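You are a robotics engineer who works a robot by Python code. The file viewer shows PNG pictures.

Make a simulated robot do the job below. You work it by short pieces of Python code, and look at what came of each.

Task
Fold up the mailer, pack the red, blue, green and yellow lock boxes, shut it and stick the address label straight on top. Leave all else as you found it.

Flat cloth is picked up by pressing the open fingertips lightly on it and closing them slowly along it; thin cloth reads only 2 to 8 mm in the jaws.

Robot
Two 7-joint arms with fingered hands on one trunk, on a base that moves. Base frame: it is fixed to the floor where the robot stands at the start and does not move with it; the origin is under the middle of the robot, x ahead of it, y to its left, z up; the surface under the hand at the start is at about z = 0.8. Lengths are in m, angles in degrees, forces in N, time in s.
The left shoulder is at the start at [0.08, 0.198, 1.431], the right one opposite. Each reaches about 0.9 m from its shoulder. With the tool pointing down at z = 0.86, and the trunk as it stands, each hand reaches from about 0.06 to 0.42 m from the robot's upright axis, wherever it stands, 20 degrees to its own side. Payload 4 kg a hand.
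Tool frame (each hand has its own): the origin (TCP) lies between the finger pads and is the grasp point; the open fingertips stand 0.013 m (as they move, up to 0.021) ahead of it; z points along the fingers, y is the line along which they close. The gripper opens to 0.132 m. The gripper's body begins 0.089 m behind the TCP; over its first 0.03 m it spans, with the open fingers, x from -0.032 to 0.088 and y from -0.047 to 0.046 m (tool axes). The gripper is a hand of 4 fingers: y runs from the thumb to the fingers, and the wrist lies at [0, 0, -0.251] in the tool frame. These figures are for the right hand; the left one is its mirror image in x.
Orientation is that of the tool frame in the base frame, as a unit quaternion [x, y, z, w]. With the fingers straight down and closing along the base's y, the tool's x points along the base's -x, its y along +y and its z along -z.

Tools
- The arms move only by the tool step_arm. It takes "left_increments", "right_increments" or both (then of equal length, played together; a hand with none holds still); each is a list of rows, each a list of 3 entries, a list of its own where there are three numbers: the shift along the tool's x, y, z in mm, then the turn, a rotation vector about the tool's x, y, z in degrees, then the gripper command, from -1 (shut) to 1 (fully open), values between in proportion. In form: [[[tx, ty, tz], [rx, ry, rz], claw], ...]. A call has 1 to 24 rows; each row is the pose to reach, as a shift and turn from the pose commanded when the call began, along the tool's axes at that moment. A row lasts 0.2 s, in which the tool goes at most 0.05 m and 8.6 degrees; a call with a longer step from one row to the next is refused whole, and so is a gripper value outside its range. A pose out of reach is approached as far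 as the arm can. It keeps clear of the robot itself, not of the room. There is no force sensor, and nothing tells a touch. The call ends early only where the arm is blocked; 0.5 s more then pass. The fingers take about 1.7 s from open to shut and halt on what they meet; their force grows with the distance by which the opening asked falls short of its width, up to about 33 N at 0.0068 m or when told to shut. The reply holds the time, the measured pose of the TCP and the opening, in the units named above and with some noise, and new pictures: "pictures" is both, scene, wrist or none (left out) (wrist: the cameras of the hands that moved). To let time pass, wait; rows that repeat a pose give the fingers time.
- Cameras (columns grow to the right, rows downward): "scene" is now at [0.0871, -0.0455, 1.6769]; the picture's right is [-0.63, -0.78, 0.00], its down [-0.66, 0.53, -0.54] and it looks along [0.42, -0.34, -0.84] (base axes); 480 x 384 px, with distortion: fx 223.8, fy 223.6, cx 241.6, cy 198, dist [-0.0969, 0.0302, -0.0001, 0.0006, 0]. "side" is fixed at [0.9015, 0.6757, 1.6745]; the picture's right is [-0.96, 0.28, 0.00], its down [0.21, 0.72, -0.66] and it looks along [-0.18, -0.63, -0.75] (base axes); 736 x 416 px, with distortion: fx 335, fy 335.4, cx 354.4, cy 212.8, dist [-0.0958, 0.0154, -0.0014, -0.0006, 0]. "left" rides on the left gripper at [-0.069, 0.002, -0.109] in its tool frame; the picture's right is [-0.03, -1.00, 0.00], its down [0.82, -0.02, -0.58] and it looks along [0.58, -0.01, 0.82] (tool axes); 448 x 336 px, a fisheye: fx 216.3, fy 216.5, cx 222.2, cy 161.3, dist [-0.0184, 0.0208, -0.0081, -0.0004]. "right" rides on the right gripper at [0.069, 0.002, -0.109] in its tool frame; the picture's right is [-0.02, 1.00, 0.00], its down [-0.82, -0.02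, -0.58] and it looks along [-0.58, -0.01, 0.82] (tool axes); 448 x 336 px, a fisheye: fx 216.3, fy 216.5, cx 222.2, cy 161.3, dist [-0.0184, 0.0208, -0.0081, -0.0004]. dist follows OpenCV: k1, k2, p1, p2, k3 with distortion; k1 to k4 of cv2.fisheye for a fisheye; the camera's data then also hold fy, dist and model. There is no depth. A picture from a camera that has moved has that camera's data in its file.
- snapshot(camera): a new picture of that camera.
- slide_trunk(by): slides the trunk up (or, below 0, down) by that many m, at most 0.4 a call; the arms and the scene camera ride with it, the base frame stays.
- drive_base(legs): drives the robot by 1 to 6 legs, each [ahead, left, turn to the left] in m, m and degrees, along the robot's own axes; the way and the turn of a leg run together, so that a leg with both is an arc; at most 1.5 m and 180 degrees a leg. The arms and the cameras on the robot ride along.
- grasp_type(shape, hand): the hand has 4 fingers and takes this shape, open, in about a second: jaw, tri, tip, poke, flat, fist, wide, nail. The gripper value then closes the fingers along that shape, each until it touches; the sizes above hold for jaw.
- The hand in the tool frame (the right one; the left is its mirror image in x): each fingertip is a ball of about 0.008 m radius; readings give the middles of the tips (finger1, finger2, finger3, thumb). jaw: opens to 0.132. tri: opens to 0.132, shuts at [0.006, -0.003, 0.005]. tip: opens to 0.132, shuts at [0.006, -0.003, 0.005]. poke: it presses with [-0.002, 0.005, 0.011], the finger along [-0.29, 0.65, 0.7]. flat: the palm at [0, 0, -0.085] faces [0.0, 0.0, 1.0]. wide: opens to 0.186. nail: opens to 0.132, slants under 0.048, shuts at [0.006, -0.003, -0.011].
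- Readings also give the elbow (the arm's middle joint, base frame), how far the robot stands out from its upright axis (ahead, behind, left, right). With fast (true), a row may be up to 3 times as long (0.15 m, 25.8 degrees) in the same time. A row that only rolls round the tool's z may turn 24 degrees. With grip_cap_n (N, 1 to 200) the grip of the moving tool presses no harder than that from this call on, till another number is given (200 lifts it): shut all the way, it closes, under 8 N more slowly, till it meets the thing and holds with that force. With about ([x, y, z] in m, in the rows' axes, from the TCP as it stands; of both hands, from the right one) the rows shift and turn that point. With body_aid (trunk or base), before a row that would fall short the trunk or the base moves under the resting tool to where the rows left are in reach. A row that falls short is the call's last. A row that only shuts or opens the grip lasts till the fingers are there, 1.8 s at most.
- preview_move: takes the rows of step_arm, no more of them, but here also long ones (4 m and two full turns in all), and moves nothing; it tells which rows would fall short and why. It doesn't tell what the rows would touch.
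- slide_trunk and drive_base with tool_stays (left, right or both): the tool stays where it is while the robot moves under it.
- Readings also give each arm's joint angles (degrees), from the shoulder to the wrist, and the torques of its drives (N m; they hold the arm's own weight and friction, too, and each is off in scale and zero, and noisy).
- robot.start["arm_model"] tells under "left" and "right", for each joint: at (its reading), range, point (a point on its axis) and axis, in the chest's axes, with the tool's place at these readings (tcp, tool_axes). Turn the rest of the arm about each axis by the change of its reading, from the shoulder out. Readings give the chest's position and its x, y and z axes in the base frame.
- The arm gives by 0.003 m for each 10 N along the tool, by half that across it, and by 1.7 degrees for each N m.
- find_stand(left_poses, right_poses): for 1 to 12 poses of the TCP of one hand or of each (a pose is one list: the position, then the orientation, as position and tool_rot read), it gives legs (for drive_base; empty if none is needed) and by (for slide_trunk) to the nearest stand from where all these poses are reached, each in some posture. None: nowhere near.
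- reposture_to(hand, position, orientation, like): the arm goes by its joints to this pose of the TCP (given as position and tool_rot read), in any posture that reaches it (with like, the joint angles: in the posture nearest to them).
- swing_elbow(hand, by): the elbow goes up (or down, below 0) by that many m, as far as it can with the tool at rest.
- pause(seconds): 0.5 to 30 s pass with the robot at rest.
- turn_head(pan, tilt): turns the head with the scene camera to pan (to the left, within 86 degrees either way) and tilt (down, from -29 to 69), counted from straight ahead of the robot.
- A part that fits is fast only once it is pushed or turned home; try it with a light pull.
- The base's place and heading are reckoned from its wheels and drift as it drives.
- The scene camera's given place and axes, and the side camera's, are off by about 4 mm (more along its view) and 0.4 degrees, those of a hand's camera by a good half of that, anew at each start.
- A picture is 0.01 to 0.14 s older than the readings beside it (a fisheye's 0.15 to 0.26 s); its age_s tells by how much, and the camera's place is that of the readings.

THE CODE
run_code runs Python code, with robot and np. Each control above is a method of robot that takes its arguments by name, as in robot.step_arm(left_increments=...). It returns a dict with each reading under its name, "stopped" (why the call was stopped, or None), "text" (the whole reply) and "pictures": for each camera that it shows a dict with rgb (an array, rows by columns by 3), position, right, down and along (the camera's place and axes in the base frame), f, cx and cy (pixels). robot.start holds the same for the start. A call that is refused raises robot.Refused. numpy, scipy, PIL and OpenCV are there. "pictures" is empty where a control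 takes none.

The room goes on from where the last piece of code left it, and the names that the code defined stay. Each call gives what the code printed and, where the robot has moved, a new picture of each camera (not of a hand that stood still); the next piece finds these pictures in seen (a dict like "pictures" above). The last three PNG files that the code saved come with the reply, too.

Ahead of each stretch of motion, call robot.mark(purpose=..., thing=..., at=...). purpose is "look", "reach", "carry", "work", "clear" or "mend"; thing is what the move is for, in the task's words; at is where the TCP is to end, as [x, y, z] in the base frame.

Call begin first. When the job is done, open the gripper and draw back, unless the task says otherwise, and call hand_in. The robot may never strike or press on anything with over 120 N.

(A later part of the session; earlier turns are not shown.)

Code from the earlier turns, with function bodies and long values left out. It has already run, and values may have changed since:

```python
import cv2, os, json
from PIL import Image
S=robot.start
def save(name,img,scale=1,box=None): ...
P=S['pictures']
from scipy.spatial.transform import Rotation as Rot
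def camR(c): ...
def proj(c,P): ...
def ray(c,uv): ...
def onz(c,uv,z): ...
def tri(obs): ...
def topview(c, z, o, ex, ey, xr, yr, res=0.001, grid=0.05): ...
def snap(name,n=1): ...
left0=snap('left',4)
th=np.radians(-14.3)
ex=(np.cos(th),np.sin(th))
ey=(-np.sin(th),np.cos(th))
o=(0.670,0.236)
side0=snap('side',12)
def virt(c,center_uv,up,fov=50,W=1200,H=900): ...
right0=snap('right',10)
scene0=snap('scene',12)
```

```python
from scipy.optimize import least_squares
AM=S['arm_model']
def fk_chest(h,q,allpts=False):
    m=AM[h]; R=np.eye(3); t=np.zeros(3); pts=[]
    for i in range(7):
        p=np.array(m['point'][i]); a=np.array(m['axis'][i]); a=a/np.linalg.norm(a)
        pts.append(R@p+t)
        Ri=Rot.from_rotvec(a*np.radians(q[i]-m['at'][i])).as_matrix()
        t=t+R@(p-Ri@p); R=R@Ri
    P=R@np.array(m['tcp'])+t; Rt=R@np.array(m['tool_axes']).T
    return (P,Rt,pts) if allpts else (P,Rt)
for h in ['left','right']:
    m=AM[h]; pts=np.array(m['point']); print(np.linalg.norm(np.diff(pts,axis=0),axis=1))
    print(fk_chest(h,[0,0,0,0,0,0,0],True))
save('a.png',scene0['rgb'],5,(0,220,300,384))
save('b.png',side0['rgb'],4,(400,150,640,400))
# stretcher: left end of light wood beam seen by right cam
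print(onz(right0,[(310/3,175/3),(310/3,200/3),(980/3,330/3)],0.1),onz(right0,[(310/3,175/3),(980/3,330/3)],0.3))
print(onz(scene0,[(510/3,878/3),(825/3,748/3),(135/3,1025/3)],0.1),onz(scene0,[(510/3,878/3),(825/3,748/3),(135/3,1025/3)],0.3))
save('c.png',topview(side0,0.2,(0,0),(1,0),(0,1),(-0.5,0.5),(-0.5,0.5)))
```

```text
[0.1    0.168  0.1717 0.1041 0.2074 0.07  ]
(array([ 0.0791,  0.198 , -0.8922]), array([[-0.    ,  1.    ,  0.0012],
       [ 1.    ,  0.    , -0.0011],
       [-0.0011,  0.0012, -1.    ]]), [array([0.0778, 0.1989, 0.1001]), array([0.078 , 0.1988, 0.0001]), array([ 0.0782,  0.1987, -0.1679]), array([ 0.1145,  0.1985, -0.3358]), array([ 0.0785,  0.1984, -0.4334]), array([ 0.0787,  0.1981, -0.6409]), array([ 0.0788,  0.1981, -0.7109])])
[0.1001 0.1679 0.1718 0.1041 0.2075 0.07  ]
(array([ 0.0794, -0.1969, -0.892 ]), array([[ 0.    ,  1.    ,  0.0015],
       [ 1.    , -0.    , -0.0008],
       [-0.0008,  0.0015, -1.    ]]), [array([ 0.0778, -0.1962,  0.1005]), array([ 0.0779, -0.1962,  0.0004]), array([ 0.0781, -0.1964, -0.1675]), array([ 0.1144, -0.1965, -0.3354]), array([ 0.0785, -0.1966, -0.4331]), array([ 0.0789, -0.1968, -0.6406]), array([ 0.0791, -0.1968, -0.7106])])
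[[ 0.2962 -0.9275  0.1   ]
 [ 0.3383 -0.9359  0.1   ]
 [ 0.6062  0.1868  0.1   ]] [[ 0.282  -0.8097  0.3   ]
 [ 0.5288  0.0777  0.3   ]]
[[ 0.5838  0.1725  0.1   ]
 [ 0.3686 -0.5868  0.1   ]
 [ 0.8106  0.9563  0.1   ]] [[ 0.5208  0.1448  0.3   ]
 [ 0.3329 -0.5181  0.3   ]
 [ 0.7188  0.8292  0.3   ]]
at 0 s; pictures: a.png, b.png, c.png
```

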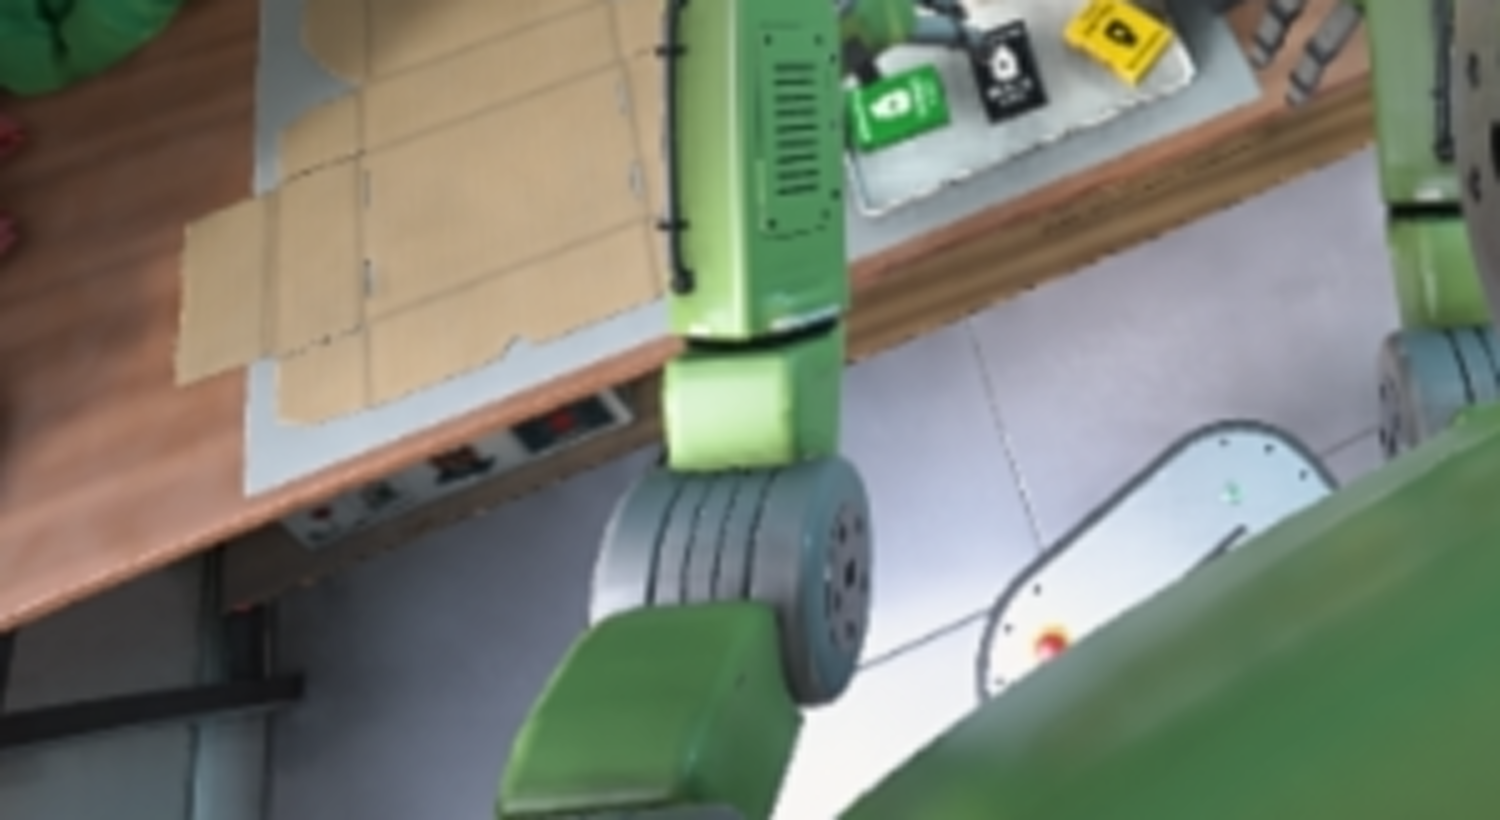

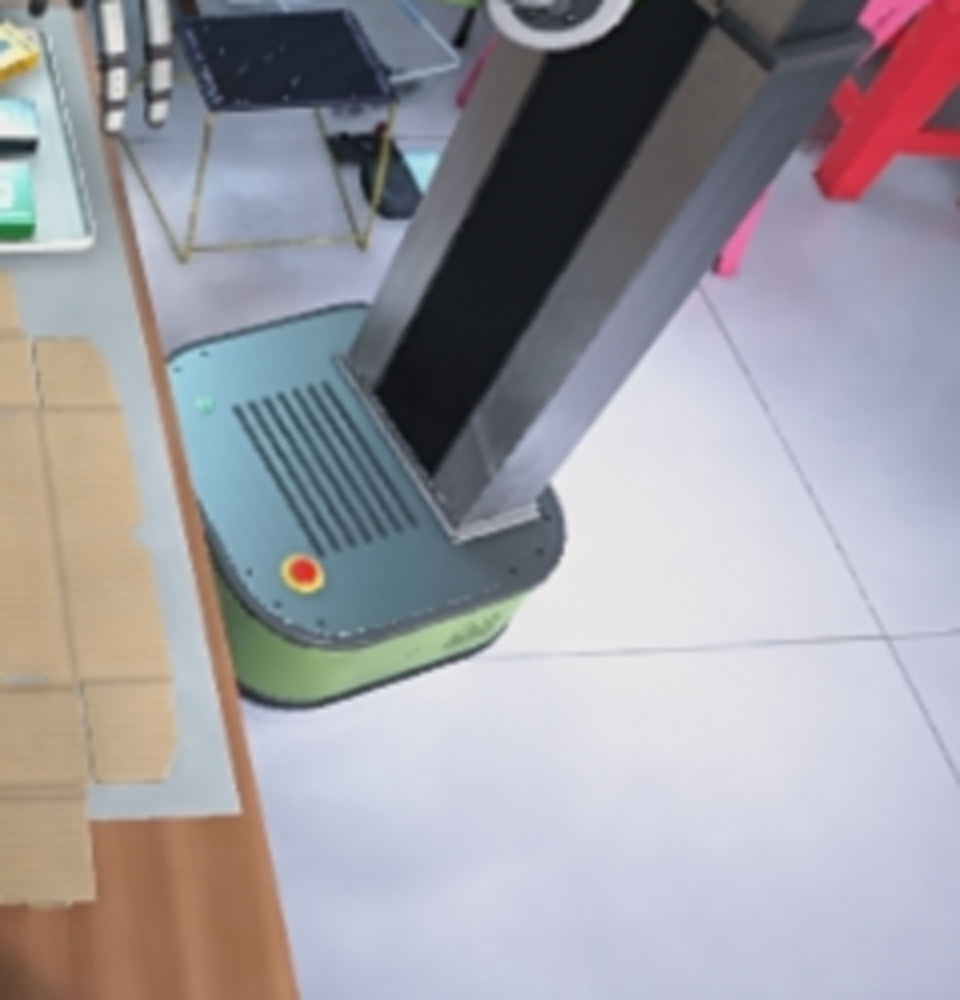

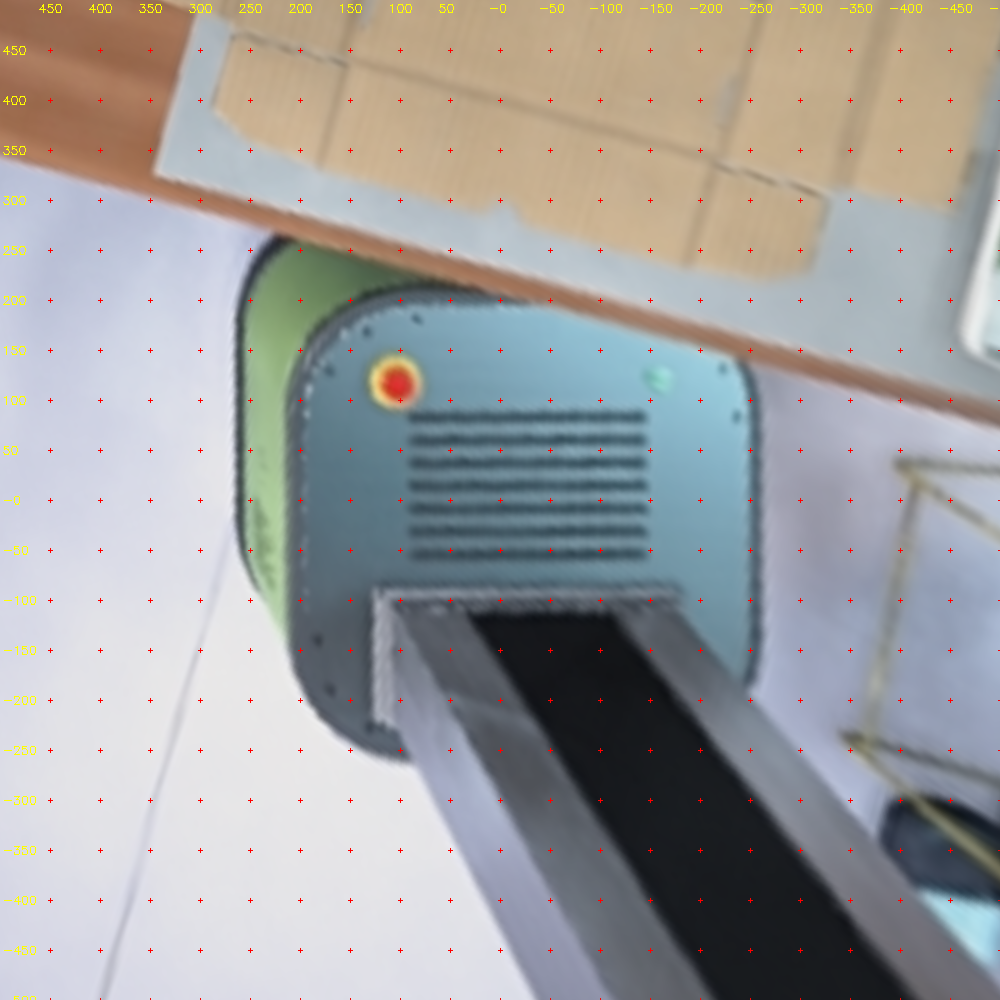

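```python
def ik(h,P,Rt,q0,w=0.002):
    rg=np.array(AM[h]['range'],float); q0=np.clip(np.array(q0,float),rg[:,0]+.01,rg[:,1]-.01)
    def f(q):
        p,R=fk_chest(h,q)
        return np.r_[(p-P)*1000,Rot.from_matrix(R.T@Rt).as_rotvec()*200,w*(q-q0)]
    r=least_squares(f,q0,bounds=(rg[:,0],rg[:,1]),max_nfev=60)
    return r.x,np.linalg.norm(r.fun[:3]),np.degrees(np.linalg.norm(r.fun[3:6])/200)
def frame(z,y):
    z=np.array(z,float);z/=np.linalg.norm(z);y=np.array(y,float);y-=z*(y@z);y/=np.linalg.norm(y)
    return np.stack([np.cross(y,z),y,z],1)
def dirn(tilt,az):
    t,a=np.radians([tilt,az]); return np.array([np.sin(t)*np.cos(a),np.sin(t)*np.sin(a),-np.cos(t)])
qL=S['left_joint angles'];qR=S['right_joint angles']
tests=[('left',(0,0,0.013),dirn(0,0),(0,1,0)),
('left',(0,0,0.013),dirn(35,-45),(0,1,0)),
('left',(0.23,0.16,0.01),dirn(0,0),(0,1,0)),
('left',(0.23,0.16,0.01),dirn(20,-90),(0,1,0)),
('left',(0.23,0.10,0.01),dirn(50,-90),(0,1,0)),
('left',(0.0,0.26,0.01),dirn(20,-90),(0,1,0)),
('left',(0.0,0.10,0.06),dirn(60,-90),(0,1,0)),
('left',(0.06,0.10,0.25),dirn(80,-90),(1,0,0)),
('left',(0.06,0.10,0.25),dirn(80,-90),(-1,0,0)),
('left',(-0.14,0.0,0.01),dirn(15,0),(1,0,0)),
('left',(-0.14,0.0,0.01),dirn(15,0),(-1,0,0)),
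('left',(0.30,0.1,0.01),dirn(0,0),(0,1,0)),
('right',(0,0,0.013),dirn(0,0),(0,1,0)),
('right',(0,0,0.013),dirn(35,45),(0,1,0)),
('right',(0.23,-0.16,0.01),dirn(0,0),(0,1,0)),
('right',(0.23,-0.16,0.01),dirn(20,90),(0,1,0)),
('right',(0.06,-0.10,0.25),dirn(80,90),(1,0,0)),
('right',(0.06,-0.10,0.25),dirn(80,90),(-1,0,0)),
('right',(-0.14,0.0,0.01),dirn(15,0),(1,0,0)),
('right',(-0.14,0.0,0.01),dirn(15,0),(-1,0,0)),
]
for D,H in [(0.40,1.43),(0.40,1.33),(0.42,1.25)]:
    print(D,H)
    for h,p,z,y in tests:
        q,e,a=ik(h,np.array(p)+[D,0,0.8-H],frame(z,y),qL if h=='left' else qR)
        print(' ',h,p,z.round(2),y,q.round(0),'%.1f %.1f'%(e,a))
```

```text
0.4 1.43
  left (0, 0, 0.013) [ 0.  0. -1.] (0, 1, 0) [-32.   5.   2.  82. 145. 109. -93.] 0.0 0.0
  left (0, 0, 0.013) [ 0.41 -0.41 -0.82] (0, 1, 0) [-33.  -9. -12. 106. 164.  61. -78.] 7.4 7.1
  left (0.23, 0.16, 0.01) [ 0.  0. -1.] (0, 1, 0) [  -4.   56.  -12.   19.  160.   70. -105.] 8.9 2.6
  left (0.23, 0.16, 0.01) [ 0.   -0.34 -0.94] (0, 1, 0) [   0.   44.  -12.   43.  164.   88. -119.] 28.0 10.5
  left (0.23, 0.1, 0.01) [ 0.   -0.77 -0.64] (0, 1, 0) [  -1.   40.  -12.   57.  164.  106. -125.] 73.6 32.6
  left (0.0, 0.26, 0.01) [ 0.   -0.34 -0.94] (0, 1, 0) [  25.    1.    3.   83.  159.  117. -154.] 0.0 0.0
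  left (0.0, 0.1, 0.06) [ 0.   -0.87 -0.5 ] (0, 1, 0) [  20.   14.  -12.   81.  164.  152. -172.] 43.6 14.0
  left (0.06, 0.1, 0.25) [ 0.   -0.98 -0.17] (1, 0, 0) [  -4.    7.  -12.  138.  164.  133. -172.] 68.3 52.2
  left (0.06, 0.1, 0.25) [ 0.   -0.98 -0.17] (-1, 0, 0) [  20.    5.   67.    2.  164.  164. -100.] 35.2 18.9
  left (-0.14, 0.0, 0.01) [ 0.26  0.   -0.97] (1, 0, 0) [ -60.  -21.    4.  104.  138.   96. -148.] 0.0 0.0
  left (-0.14, 0.0, 0.01) [ 0.26  0.   -0.97] (-1, 0, 0) [-60. -18.  -0. 107. 138.  96.  32.] 0.0 0.0
  left (0.3, 0.1, 0.01) [ 0.  0. -1.] (0, 1, 0) [ -9.  57. -12.  19. 163.  62. -98.] 43.6 11.3
  right (0, 0, 0.013) [ 0.  0. -1.] (0, 1, 0) [ -31.   -8.   32.   62.   32. -103.  -26.] 0.0 0.0
  right (0, 0, 0.013) [ 0.41  0.41 -0.82] (0, 1, 0) [-23. -30.  29.  79.  31. -54. -66.] 0.0 0.0
  right (0.23, -0.16, 0.01) [ 0.  0. -1.] (0, 1, 0) [ -4.  56. -12.  19.  19. -70. -67.] 8.9 2.6
  right (0.23, -0.16, 0.01) [ 0.    0.34 -0.94] (0, 1, 0) [  5.  54. -12.  19.  42. -72. -85.] 13.2 3.9
  right (0.06, -0.1, 0.25) [ 0.    0.98 -0.17] (1, 0, 0) [  22.  -12.   62.   28.  129. -140.   38.] 0.0 0.0
  right (0.06, -0.1, 0.25) [ 0.    0.98 -0.17] (-1, 0, 0) [  22.   -3.   33.   59.  136. -144. -128.] 0.0 0.0
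  right (-0.14, 0.0, 0.01) [ 0.26  0.   -0.97] (1, 0, 0) [-59. -38.  37.  83.  13. -89.  88.] 0.0 0.0
  right (-0.14, 0.0, 0.01) [ 0.26  0.   -0.97] (-1, 0, 0) [-59. -35.  32.  87.  14. -91. -91.] 0.0 0.0
0.4 1.33
  left (0, 0, 0.013) [ 0.  0. -1.] (0, 1, 0) [ -32.    2.   11.   95.  128.  138. -111.] 0.0 0.0
  left (0, 0, 0.013) [ 0.41 -0.41 -0.82] (0, 1, 0) [-27. -10. -12. 125. 164.  83. -92.] 3.2 3.0
  left (0.23, 0.16, 0.01) [ 0.  0. -1.] (0, 1, 0) [  -4.   42.   -2.   49.  145.  109. -121.] 0.0 0.0
  left (0.23, 0.16, 0.01) [ 0.   -0.34 -0.94] (0, 1, 0) [   4.   47.  -12.   53.  164.  108. -130.] 2.8 1.1
  left (0.23, 0.1, 0.01) [ 0.   -0.77 -0.64] (0, 1, 0) [   3.   44.  -12.   62.  164.  125. -136.] 53.1 22.7
  left (0.0, 0.26, 0.01) [ 0.   -0.34 -0.94] (0, 1, 0) [  25.   -5.   15.   95.  140.  147. -167.] 0.0 0.0
  left (0.0, 0.1, 0.06) [ 0.   -0.87 -0.5 ] (0, 1, 0) [  20.   10.  -12.  100.  164.  164. -168.] 18.6 6.9
  left (0.06, 0.1, 0.25) [ 0.   -0.98 -0.17] (1, 0, 0) [   1.   16.  -12.  146.  164.  150. -172.] 67.8 46.3
  left (0.06, 0.1, 0.25) [ 0.   -0.98 -0.17] (-1, 0, 0) [ 18.  -7.  95.   2. 164. 164. -86.] 26.3 21.8
  left (-0.14, 0.0, 0.01) [ 0.26  0.   -0.97] (1, 0, 0) [ -60.  -25.   13.  118.  126.  120. -164.] 0.0 0.0
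  left (-0.14, 0.0, 0.01) [ 0.26  0.   -0.97] (-1, 0, 0) [-60. -20.   3. 123. 125. 122.  15.] 0.0 0.0
  left (0.3, 0.1, 0.01) [ 0.  0. -1.] (0, 1, 0) [  -9.   66.  -12.   19.  157.   80. -104.] 16.9 5.3
  right (0, 0, 0.013) [ 0.  0. -1.] (0, 1, 0) [ -31.  -17.   48.   69.   44. -125.  -15.] 0.0 0.0
  right (0, 0, 0.013) [ 0.41  0.41 -0.82] (0, 1, 0) [-23. -38.  38.  95.  34. -73. -55.] 0.0 0.0
  right (0.23, -0.16, 0.01) [ 0.  0. -1.] (0, 1, 0) [  -4.   36.   13.   37.   33. -105.  -53.] 0.0 0.0
  right (0.23, -0.16, 0.01) [ 0.    0.34 -0.94] (0, 1, 0) [   5.   38.   11.   34.   52. -103.  -65.] 0.0 0.0
  right (0.06, -0.1, 0.25) [ 0.    0.98 -0.17] (1, 0, 0) [  22.  -21.   82.   30.  138. -145.   55.] 0.0 0.0
  right (0.06, -0.1, 0.25) [ 0.    0.98 -0.17] (-1, 0, 0) [  22.   -9.   47.   66.  146. -149. -108.] 0.0 0.0
  right (-0.14, 0.0, 0.01) [ 0.26  0.   -0.97] (1, 0, 0) [ -59.  -46.   48.   96.   23. -110.   94.] 0.0 0.0
  right (-0.14, 0.0, 0.01) [ 0.26  0.   -0.97] (-1, 0, 0) [ -59.  -41.   40.  101.   24. -112.  -85.] 0.0 0.0
0.42 1.25
  left (0, 0, 0.013) [ 0.  0. -1.] (0, 1, 0) [ -30.   -3.   34.   86.  109.  161. -131.] 0.0 0.0
  left (0, 0, 0.013) [ 0.41 -0.41 -0.82] (0, 1, 0) [ -22.  -16.    9.  123.  162.  100. -102.] 0.0 0.0
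  left (0.23, 0.16, 0.01) [ 0.  0. -1.] (0, 1, 0) [  -4.   45.    2.   53.  136.  124. -130.] 0.0 0.0
  left (0.23, 0.16, 0.01) [ 0.   -0.34 -0.94] (0, 1, 0) [   5.   46.    1.   51.  158.  122. -134.] 0.0 0.0
  left (0.23, 0.1, 0.01) [ 0.   -0.77 -0.64] (0, 1, 0) [   5.   49.  -12.   63.  164.  134. -139.] 41.4 17.5
  left (0.0, 0.26, 0.01) [ 0.   -0.34 -0.94] (0, 1, 0) [  23.  -21.   58.   71.  134.  155. -172.] 0.0 0.0
  left (0.0, 0.1, 0.06) [ 0.   -0.87 -0.5 ] (0, 1, 0) [  17.  -11.   35.   84.  164.  164. -159.] 7.6 7.0
  left (0.06, 0.1, 0.25) [ 0.   -0.98 -0.17] (1, 0, 0) [   5.   29.  -12.  145.  164.  162. -172.] 62.4 42.4
  left (0.06, 0.1, 0.25) [ 0.   -0.98 -0.17] (-1, 0, 0) [ 15.   4.  95.   2. 164. 164. -75.] 29.2 25.4
  left (-0.14, 0.0, 0.01) [ 0.26  0.   -0.97] (1, 0, 0) [ -55.  -50.   61.   98.  123.  126. -172.] 0.0 0.0
  left (-0.14, 0.0, 0.01) [ 0.26  0.   -0.97] (-1, 0, 0) [-55. -15.   5. 132. 104. 151. -14.] 0.0 0.0
  left (0.3, 0.1, 0.01) [ 0.  0. -1.] (0, 1, 0) [  -9.   73.  -12.   19.  153.   91. -108.] 12.3 4.1
  right (0, 0, 0.013) [ 0.  0. -1.] (0, 1, 0) [ -30.  -18.   64.   63.   54. -140.   -6.] 0.0 0.0
  right (0, 0, 0.013) [ 0.41  0.41 -0.82] (0, 1, 0) [-21. -37.  45. 101.  41. -91. -47.] 0.0 0.0
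  right (0.23, -0.16, 0.01) [ 0.  0. -1.] (0, 1, 0) [  -4.   38.   19.   39.   41. -120.  -46.] 0.0 0.0
  right (0.23, -0.16, 0.01) [ 0.    0.34 -0.94] (0, 1, 0) [   5.   39.   18.   37.   60. -118.  -54.] 0.0 0.0
  right (0.06, -0.1, 0.25) [ 0.    0.98 -0.17] (1, 0, 0) [  21.  -16.   86.   32.  143. -147.   68.] 0.0 0.0
  right (0.06, -0.1, 0.25) [ 0.    0.98 -0.17] (-1, 0, 0) [  21.   -4.   52.   67.  150. -148.  -96.] 0.0 0.0
  right (-0.14, 0.0, 0.01) [ 0.26  0.   -0.97] (1, 0, 0) [ -55.  -54.   67.   94.   30. -122.   94.] 0.0 0.0
  right (-0.14, 0.0, 0.01) [ 0.26  0.   -0.97] (-1, 0, 0) [ -55.  -40.   47.  108.   37. -133.  -80.] 0.0 0.0
at 0 s; pictures: none, as the robot has not moved
```

```python
hd=np.radians(-15.2); D=0.41
tgt=np.array([0.670,0.236])-D*np.array([np.cos(hd),np.sin(hd)])
d=tgt-np.array(S['robot x, y, heading'][:2])
c,s=np.cos(-hd/2),np.sin(-hd/2); leg=np.array([[c,-s],[s,c]])@d*(hd/2)/np.sin(hd/2)
print(tgt,leg)
robot.mark(purpose='reach',thing='mailer blank',at=[0.70,0.17,0.97])
r=robot.drive_base(legs=[[float(leg[0]),float(leg[1]),-15.2]])
print(r['stopped'])
r=robot.turn_head(pan=0,tilt=64)
print(r['text'])
last=r
```

```text
[0.2743 0.3435] [0.2291 0.3814]
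None
time: 5.6
left_position: [0.7009, 0.1742, 0.9717]
left_tool_rot: [0.133, 0.991, 0.001, -0.001]
left_grip_width: 0.1318
left_shape: jaw
left_fingertips: [[-0.0184, 0.0736, 0.0046], [0.0187, 0.0743, 0.0044], [0.0178, -0.0743, 0.005], [-0.0173, -0.0746, 0.0049]]
left_joint angles: [-33.7, 13.7, 16.7, 82.8, 118.7, 149.4, -117.7]
left_joint torques: [-0.11, 13.46, 11.56, 6.62, -0.09, -0.02, 0.11]
left_elbow: [0.5045, 0.3963, 1.1389]
right_position: [0.4688, -0.0714, 0.9723]
right_tool_rot: [0.132, 0.991, 0.001, -0.001]
right_grip_width: 0.1319
right_shape: jaw
right_fingertips: [[0.0174, 0.0743, 0.0052], [-0.0179, 0.0736, 0.0058], [-0.0179, -0.0745, 0.0051], [0.0179, -0.0745, 0.0054]]
right_joint angles: [35.4, -39.2, 52.7, 98.9, 59.7, -147.4, -65.7]
right_joint torques: [-0.38, 3.13, 9.07, 6.33, -0.12, -0.02, 0.04]
right_elbow: [0.2806, 0.1583, 1.1403]
trunk travel left (down, up): [-0.836, 0.004]
robot x, y, heading: [0.2742, 0.3495, -15.2]
stands out: [0.551, 0.275, 0.291, 0.434]
chest position: [0.2769, 0.3432, 1.427]
chest axes: [[0.965, -0.2624, -0.0015], [0.2624, 0.965, 0.0009], [0.0012, -0.0012, 1.0]]
head pan, tilt: [0.1, 64.0]
at 6 s; pictures: scene, right, left, side
```

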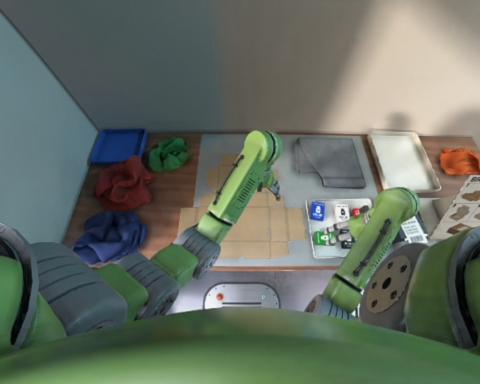

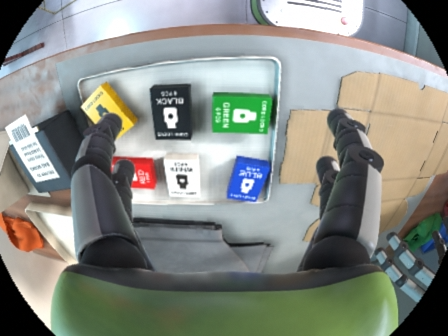

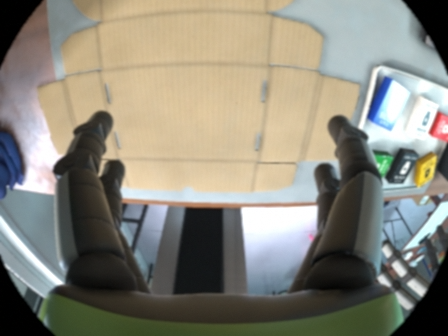

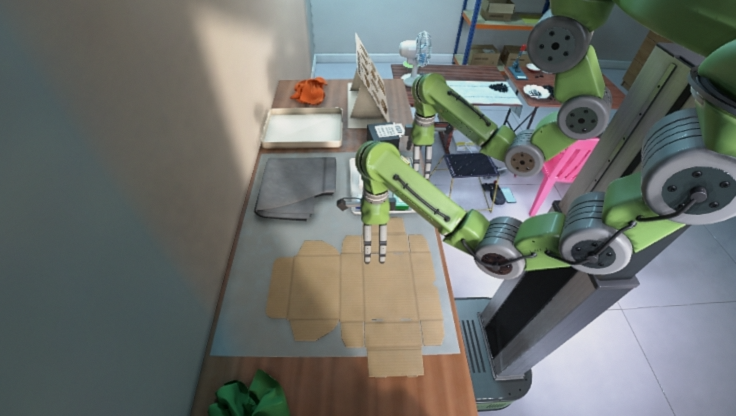

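```python
th=np.radians(-15.3); ex=(np.cos(th),np.sin(th)); ey=(-np.sin(th),np.cos(th))
L1=snap('left',8);R1=snap('right',8);Sc1=snap('scene',6);Sd1=snap('side',6)
save('a.png',topview(L1,0.803,o,ex,ey,(-0.2,0.2),(-0.35,0.29),res=0.0005))
save('b.png',topview(R1,0.803,o,ex,ey,(-0.2,0.2),(-0.65,-0.01),res=0.0005))
save('c.png',Sd1['rgb'],7,(320,130,450,275))
```

```text
at 6 s; pictures: a.png, b.png, c.png
```

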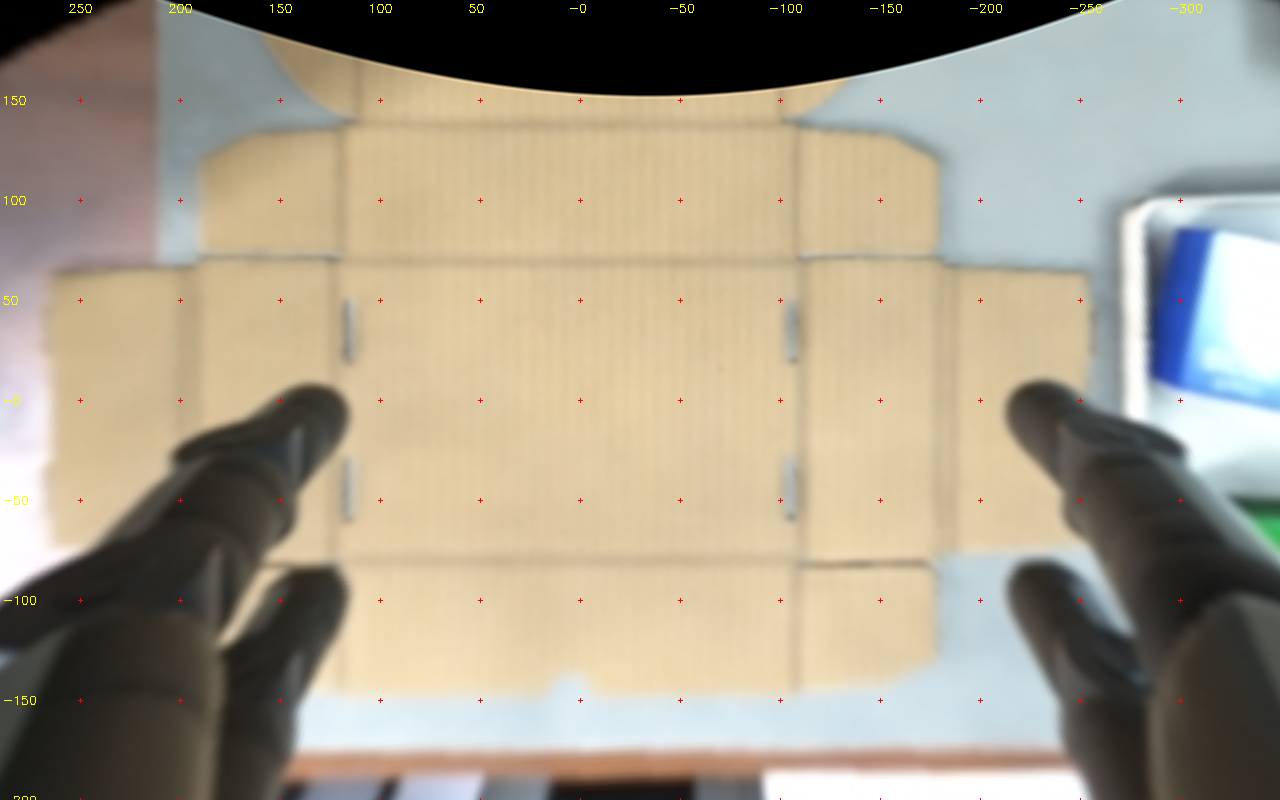

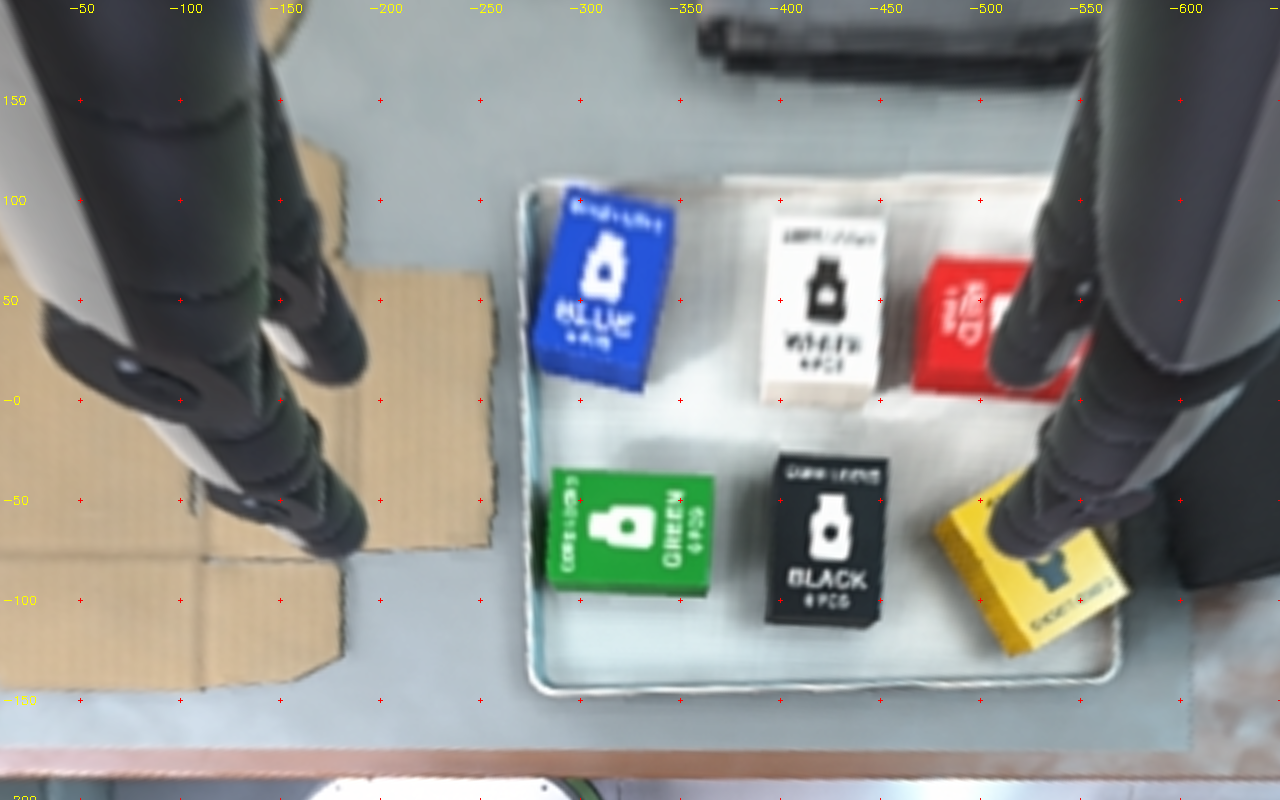

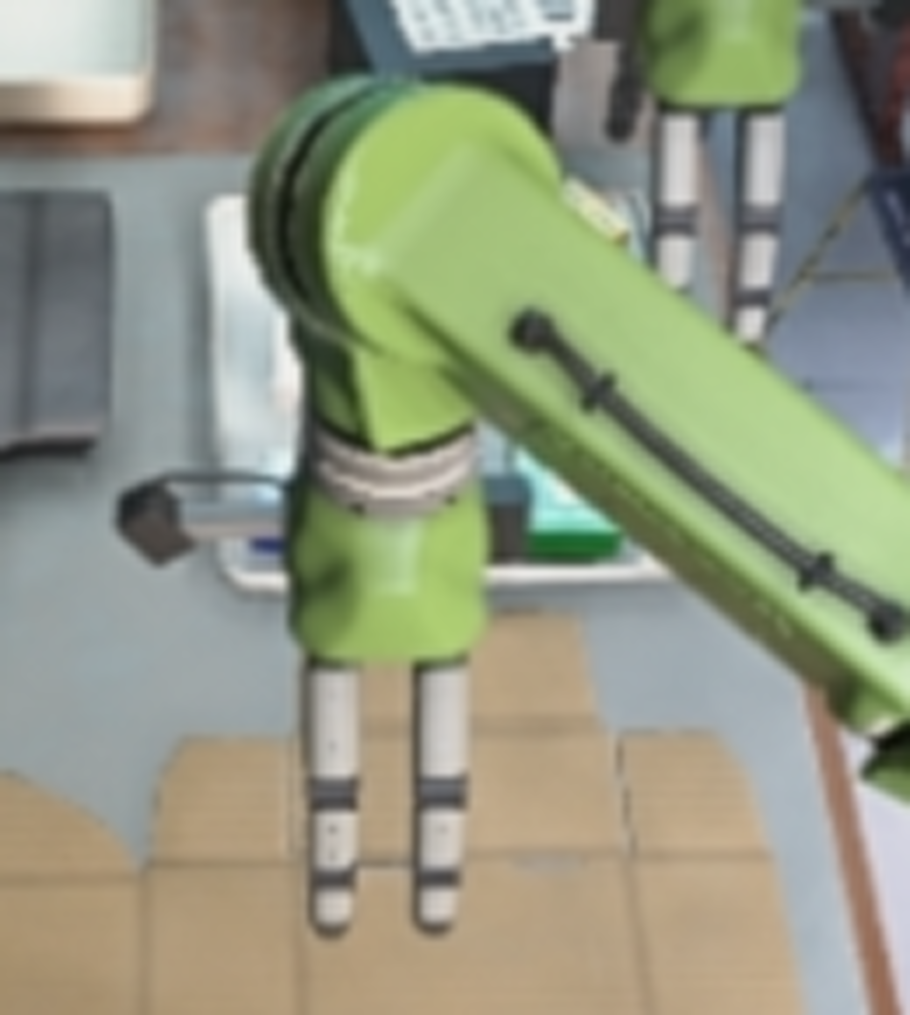

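```python
ex3=np.array([*ex,0]);ey3=np.array([*ey,0]);ez3=np.array([0,0,1.])
O=np.array([o[0],o[1],0.800])-0.004*ex3+0.005*ey3
RB=np.stack([ex3,ey3,ez3],1)
def B(*p): 
    p=np.array(p[0] if len(p)==1 else p,float); return O+(p/1000)@RB.T
def toB(P): return (np.array(P)-O)@RB*1000
def meas(h,r=None):
    r=r or last
    return np.array(r[h+'_position'],float),Rot.from_quat(r[h+'_tool_rot']).as_matrix()
def chest(r=None):
    r=r or last
    M=np.array(r['chest axes'],float).T
    if (M[:,0]@ex3)<0.98: M=M.T
    u,s,vt=np.linalg.svd(M); return np.array(r['chest position']),u@vt
print(chest(),last['chest axes'])
def ikB(h,p,R,q0=None,dz=0,w=0.002):
    cp,cR=chest(); q0=last[h+'_joint angles'] if q0 is None else q0
    return ik(h,cR.T@(B(p)-cp-[0,0,dz]),cR.T@RB@R,q0,w)
def tips(h,r=None):
    r=r or last; p,R=meas(h,r); return toB(p+np.array(r[h+'_fingertips'])@R.T)
def status(r=None):
    r=r or last
    print('t',r['time'],'stopped',r['stopped'],'chest z',r['chest position'][2])
    for h in ['left','right']:
        p,R=meas(h,r); Rb=RB.T@R
        print(h,'p',toB(p).round(1),'z',Rb[:,2].round(3),'y',Rb[:,1].round(3),'w',r[h+'_grip_width'],r[h+'_shape'],'q',r[h+'_joint angles'],'tq',r[h+'_joint torques'])
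status()
Rl=frame(dirn(12,-90),(0,1,0))
print(ikB('left',(225,185,200),Rl,[0,30,10,50,20,-100,-50]))
print(ikB('left',(225,165,10),Rl,[0,30,10,50,20,-100,-50],dz=-0.12))
r=robot.snapshot(camera='left'); print(r.keys())
```

```text
(array([0.2769, 0.3432, 1.427 ]), array([[ 0.965 ,  0.2624,  0.0012],
       [-0.2624,  0.965 , -0.0012],
       [-0.0015,  0.0009,  1.    ]])) [[0.965, -0.2624, -0.0015], [0.2624, 0.965, 0.0009], [0.0012, -0.0012, 1.0]]
t 5.6 stopped None chest z 1.427
left p [ 50.1 -56.5 171.7] z [-0.002  0.002 -1.   ] y [-0.     1.     0.002] w 0.1318 jaw q [-33.7, 13.7, 16.7, 82.8, 118.7, 149.4, -117.7] tq [-0.11, 13.46, 11.56, 6.62, -0.09, -0.02, 0.11]
right p [-109.  -354.6  172.3] z [-0.002  0.002 -1.   ] y [-0.002  1.     0.002] w 0.1319 jaw q [35.4, -39.2, 52.7, 98.9, 59.7, -147.4, -65.7] tq [-0.38, 3.13, 9.07, 6.33, -0.12, -0.02, 0.04]
(array([   4.4269,   28.2757,   56.4182,    2.    ,   45.6644, -106.2523,  118.5964]), np.float64(0.00018613693255428897), np.float64(5.936535214345083e-05))
(array([  2.3553,  30.6904,  39.7354,  10.3644,  41.9602, -97.8271, 115.5272]), np.float64(0.00016375606945712477), np.float64(6.127416311308385e-05))
dict_keys(['stopped', 'text', 'taken', 'pictures'])
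at 6 s; pictures: none, as the robot has not moved
```

```python
from scipy.spatial.transform import Slerp
cmd={}
def sync(h,g=None):
    p,R=meas(h); cmd[h]=[toB(p),RB.T@R,cmd[h][2] if (g is None and h in cmd) else (1.0 if g is None else g)]
sync('left');sync('right')
def G(w): return float(np.clip(w/132*2-1,-1,1))
def rows_for(h,wps,v,w):
    # wps: list of (p,R,g[,n]); None keeps
    p,R,g=cmd[h]; out=[]
    for wp in wps:
        p1=p if wp[0] is None else np.array(wp[0],float); R1=R if wp[1] is None else wp[1]; g1=g if wp[2] is None else wp[2]
        rv=Rot.from_matrix(R.T@R1).as_rotvec()
        n=int(max(1,np.ceil(np.linalg.norm(p1-p)/v-1e-6),np.ceil(np.degrees(np.linalg.norm(rv))/w-1e-6)))
        if len(wp)>3: n=max(n,wp[3])
        for i in range(1,n+1):
            s=i/n; out.append((p+(p1-p)*s,R@Rot.from_rotvec(rv*s).as_matrix(),g+(g1-g)*s))
        p,R,g=p1,R1,g1
    return out
def incs(h,rows):
    p0,R0,_=cmd[h]
    return [[(R0.T@(p-p0)).round(3).tolist(),np.degrees(Rot.from_matrix(R0.T@R).as_rotvec()).round(3).tolist(),float(np.clip(g,-1,1))] for p,R,g in rows]
def go(left=None,right=None,v=40,w=8,preview=False,**kw):
    global last
    rows={h:rows_for(h,x,v,w) for h,x in (('left',left),('right',right)) if x}
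    n=max(len(x) for x in rows.values())
    for h in rows: rows[h]+= [rows[h][-1]]*(n-len(rows[h]))
    if preview:
        idx=np.unique(np.linspace(0,n-1,min(n,24)).round().astype(int))
        r=robot.preview_move(**{h+'_increments':incs(h,[rows[h][i] for i in idx]) for h in rows}); print(n,'rows;',r['text']); return r
    k=int(np.ceil(n/24)); cuts=np.linspace(0,n,k+1).round().astype(int)
    for a,b in zip(cuts[:-1],cuts[1:]):
        last=robot.step_arm(**{h+'_increments':incs(h,rows[h][a:b]) for h in rows},**kw)
        for h in rows: cmd[h]=list(rows[h][b-1])
        if last['stopped']:
            print('STOPPED',last['stopped']); print(last['text'][:600]); return False
    for h in rows:
        p,R=meas(h); e=toB(p)-cmd[h][0]; a=np.degrees(Rot.from_matrix(RB.T@R@cmd[h][1].T).as_rotvec())
        print(h,'cmd',cmd[h][0].round(1),'err',e.round(1),a.round(1),'w',last[h+'_grip_width'],'q',last[h+'_joint angles'])
    return True
def mark(purpose,thing,p): robot.mark(purpose=purpose,thing=thing,at=B(p).round(4).tolist())
def quat(R): return Rot.from_matrix(RB@R).as_quat().tolist()
mark('reach','mailer lid, to raise the back wall',(225,190,80))
try:
    last=robot.reposture_to(hand='left',position=B(225,190,200).tolist(),orientation=quat(Rl),like=[4,30,30,40,45,-106,118])
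    status()
except robot.Refused as e: print('refused',e)
```

```text
t 11.9 stopped None chest z 1.4304
left p [226.1 190.2 199. ] z [ 0.003 -0.204 -0.979] y [ 0.006  0.979 -0.204] w 0.1318 jaw q [4.9, 27.0, 37.6, 33.2, 54.0, -121.9, 128.4] tq [-0.22, 17.15, 13.99, 7.09, 0.22, 0.11, 0.08]
right p [-110.  -353.8  173. ] z [-0.002 -0.    -1.   ] y [-0.002  1.    -0.   ] w 0.1319 jaw q [35.5, -38.8, 51.6, 99.2, 59.0, -146.4, -66.6] tq [-0.23, 2.8, 8.91, 6.26, -0.11, -0.08, 0.08]
at 12 s; pictures: scene, left, side
```

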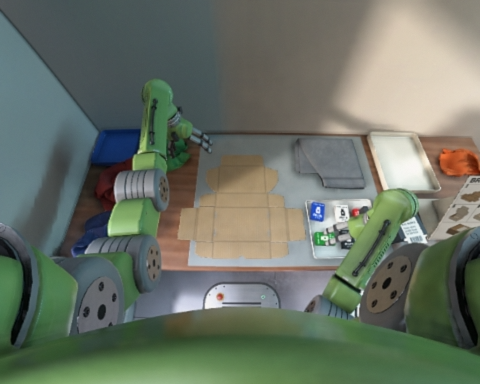

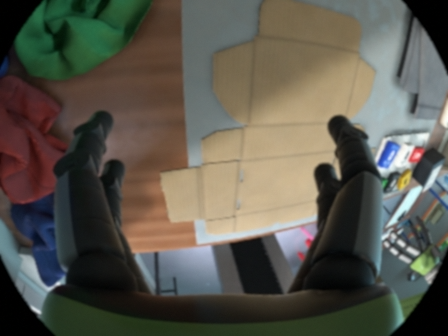

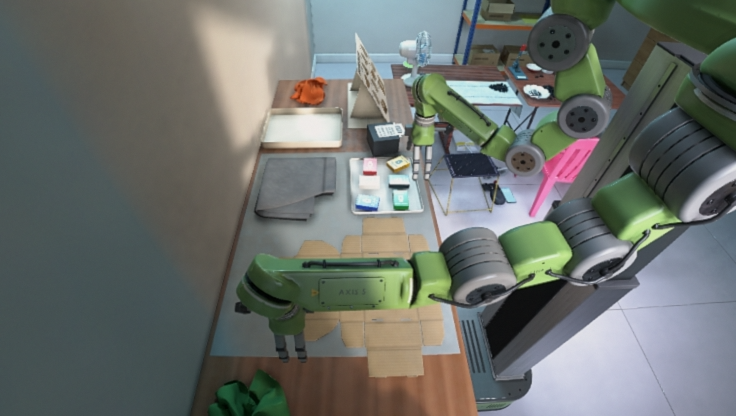

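```python
sync('left');sync('right')
Rh=frame(dirn(33,0),(0,1,0))
print(ikB('right',(0,0,25),Rh,dz=-0.12))
mark('reach','mailer base, to hold it down',(0,0,50))
go(right=[((0,0,175),Rh,G(90))])
last=robot.slide_trunk(by=-0.12)
last=robot.grasp_type(shape='nail',hand='left')
status(); print(last['left_fingertips'],last['right_fingertips'])
```

```text
(array([-46.5029, -29.7212,  35.5389,  97.3977,   5.3048, -95.8628, -15.0888]), np.float64(0.00012220591278570549), np.float64(7.202109668536777e-05))
STOPPED stopped in row 3 (right hand): the arm was blocked (arm near the robot's body); the commanded pose is now the measured one
time: 12.9
left_position: [0.9349, 0.3651, 0.9988]
left_tool_rot: [0.135, 0.985, -0.102, -0.013]
left_grip_width: 0.1318
left_shape: jaw
left_fingertips: [[-0.0184, 0.0736, 0.0046], [0.0187, 0.0743, 0.0044], [0.0178, -0.0743, 0.005], [-0.0173, -0.0746, 0.0049]]
left_joint angles: [4.9, 26.5, 40.8, 30.0, 53.5, -121.2, 127.9]
left_joint torques: [-0.29, 16.99, 13.83, 7.27, 0.2, -0.01, 0.15]
left_elbow: [0.6425, 0.4702, 1.2448]
right_position: [0.4955, -0.0326, 0.9724]
right_tool_rot: [0.133, 0.99, -0.006, 0.035]
right_grip_width: 0.0594
right_shape: jaw
right_fingertips: [[0.018, 0.0175, 0.0074]
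t 15.9 stopped None chest z 1.3056
left p [223.6 190.6  79.1] z [ 0.003 -0.206 -0.978] y [ 0.006  0.978 -0.206] w 0.1318 nail q [4.9, 26.5, 40.4, 30.5, 53.6, -121.3, 128.0] tq [-0.18, 17.75, 13.57, 6.79, 0.16, 0.11, 0.11]
right p [ -94.7 -309.4   53.7] z [ 0.071 -0.003 -0.997] y [ 0.     1.    -0.003] w 0.1192 jaw q [27.0, -41.1, 46.9, 107.8, 56.9, -141.6, -61.1] tq [-0.6, 2.11, 7.91, 6.18, -0.08, 0.04, 0.05]
[[-0.0184, 0.0736, 0.0046], [0.0187, 0.0743, 0.0044], [0.0178, -0.0743, 0.005], [-0.0173, -0.0746, 0.0049]] [[0.0179, 0.0679, 0.0047], [-0.0181, 0.0679, 0.005], [-0.0179, -0.068, 0.0048], [0.0182, -0.067, 0.0049]]
at 16 s; pictures: scene, right, left, side
```

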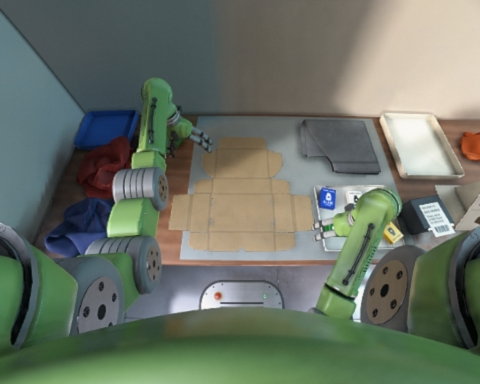

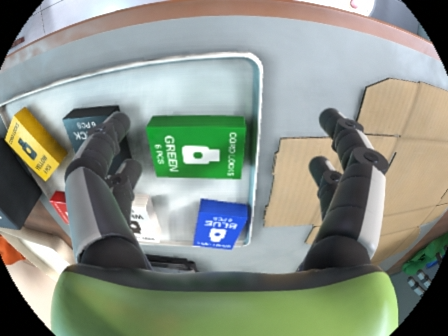

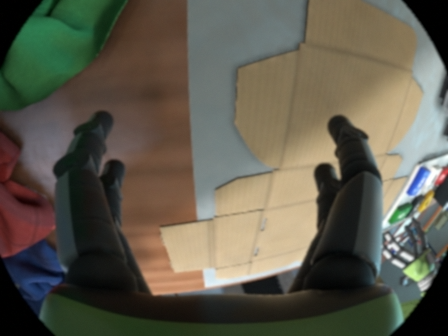

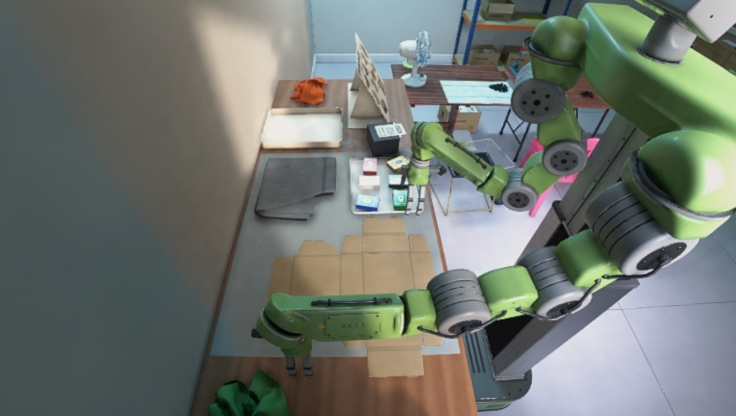

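```python
sync('left');sync('right',G(119))
_go=go
def go(*a,**k):
    r=_go(*a,**k)
    if r is False:
        for h in ['left','right']:
            if k.get(h): sync(h)
        status(); raise RuntimeError('stopped')
    return r
R_mid=frame(dirn(10,30),(0,1,0))
go(right=[((-50,-230,85),R_mid,None),((0,-80,75),frame(dirn(25,10),(0,1,0)),None),((0,0,45),Rh,None)],preview=True)
save('a.png',seen['left']['rgb'],3)
save('b.png',seen['right']['rgb'],3)
```

```text
10 rows; every row is in reach
right fingertips at the last pose, as now bent (base frame): [[0.672, 0.311, 0.831], [0.701, 0.303, 0.85], [0.665, 0.172, 0.85], [0.636, 0.181, 0.831]]
at 16 s; pictures: scene, side, a.png, b.png
```

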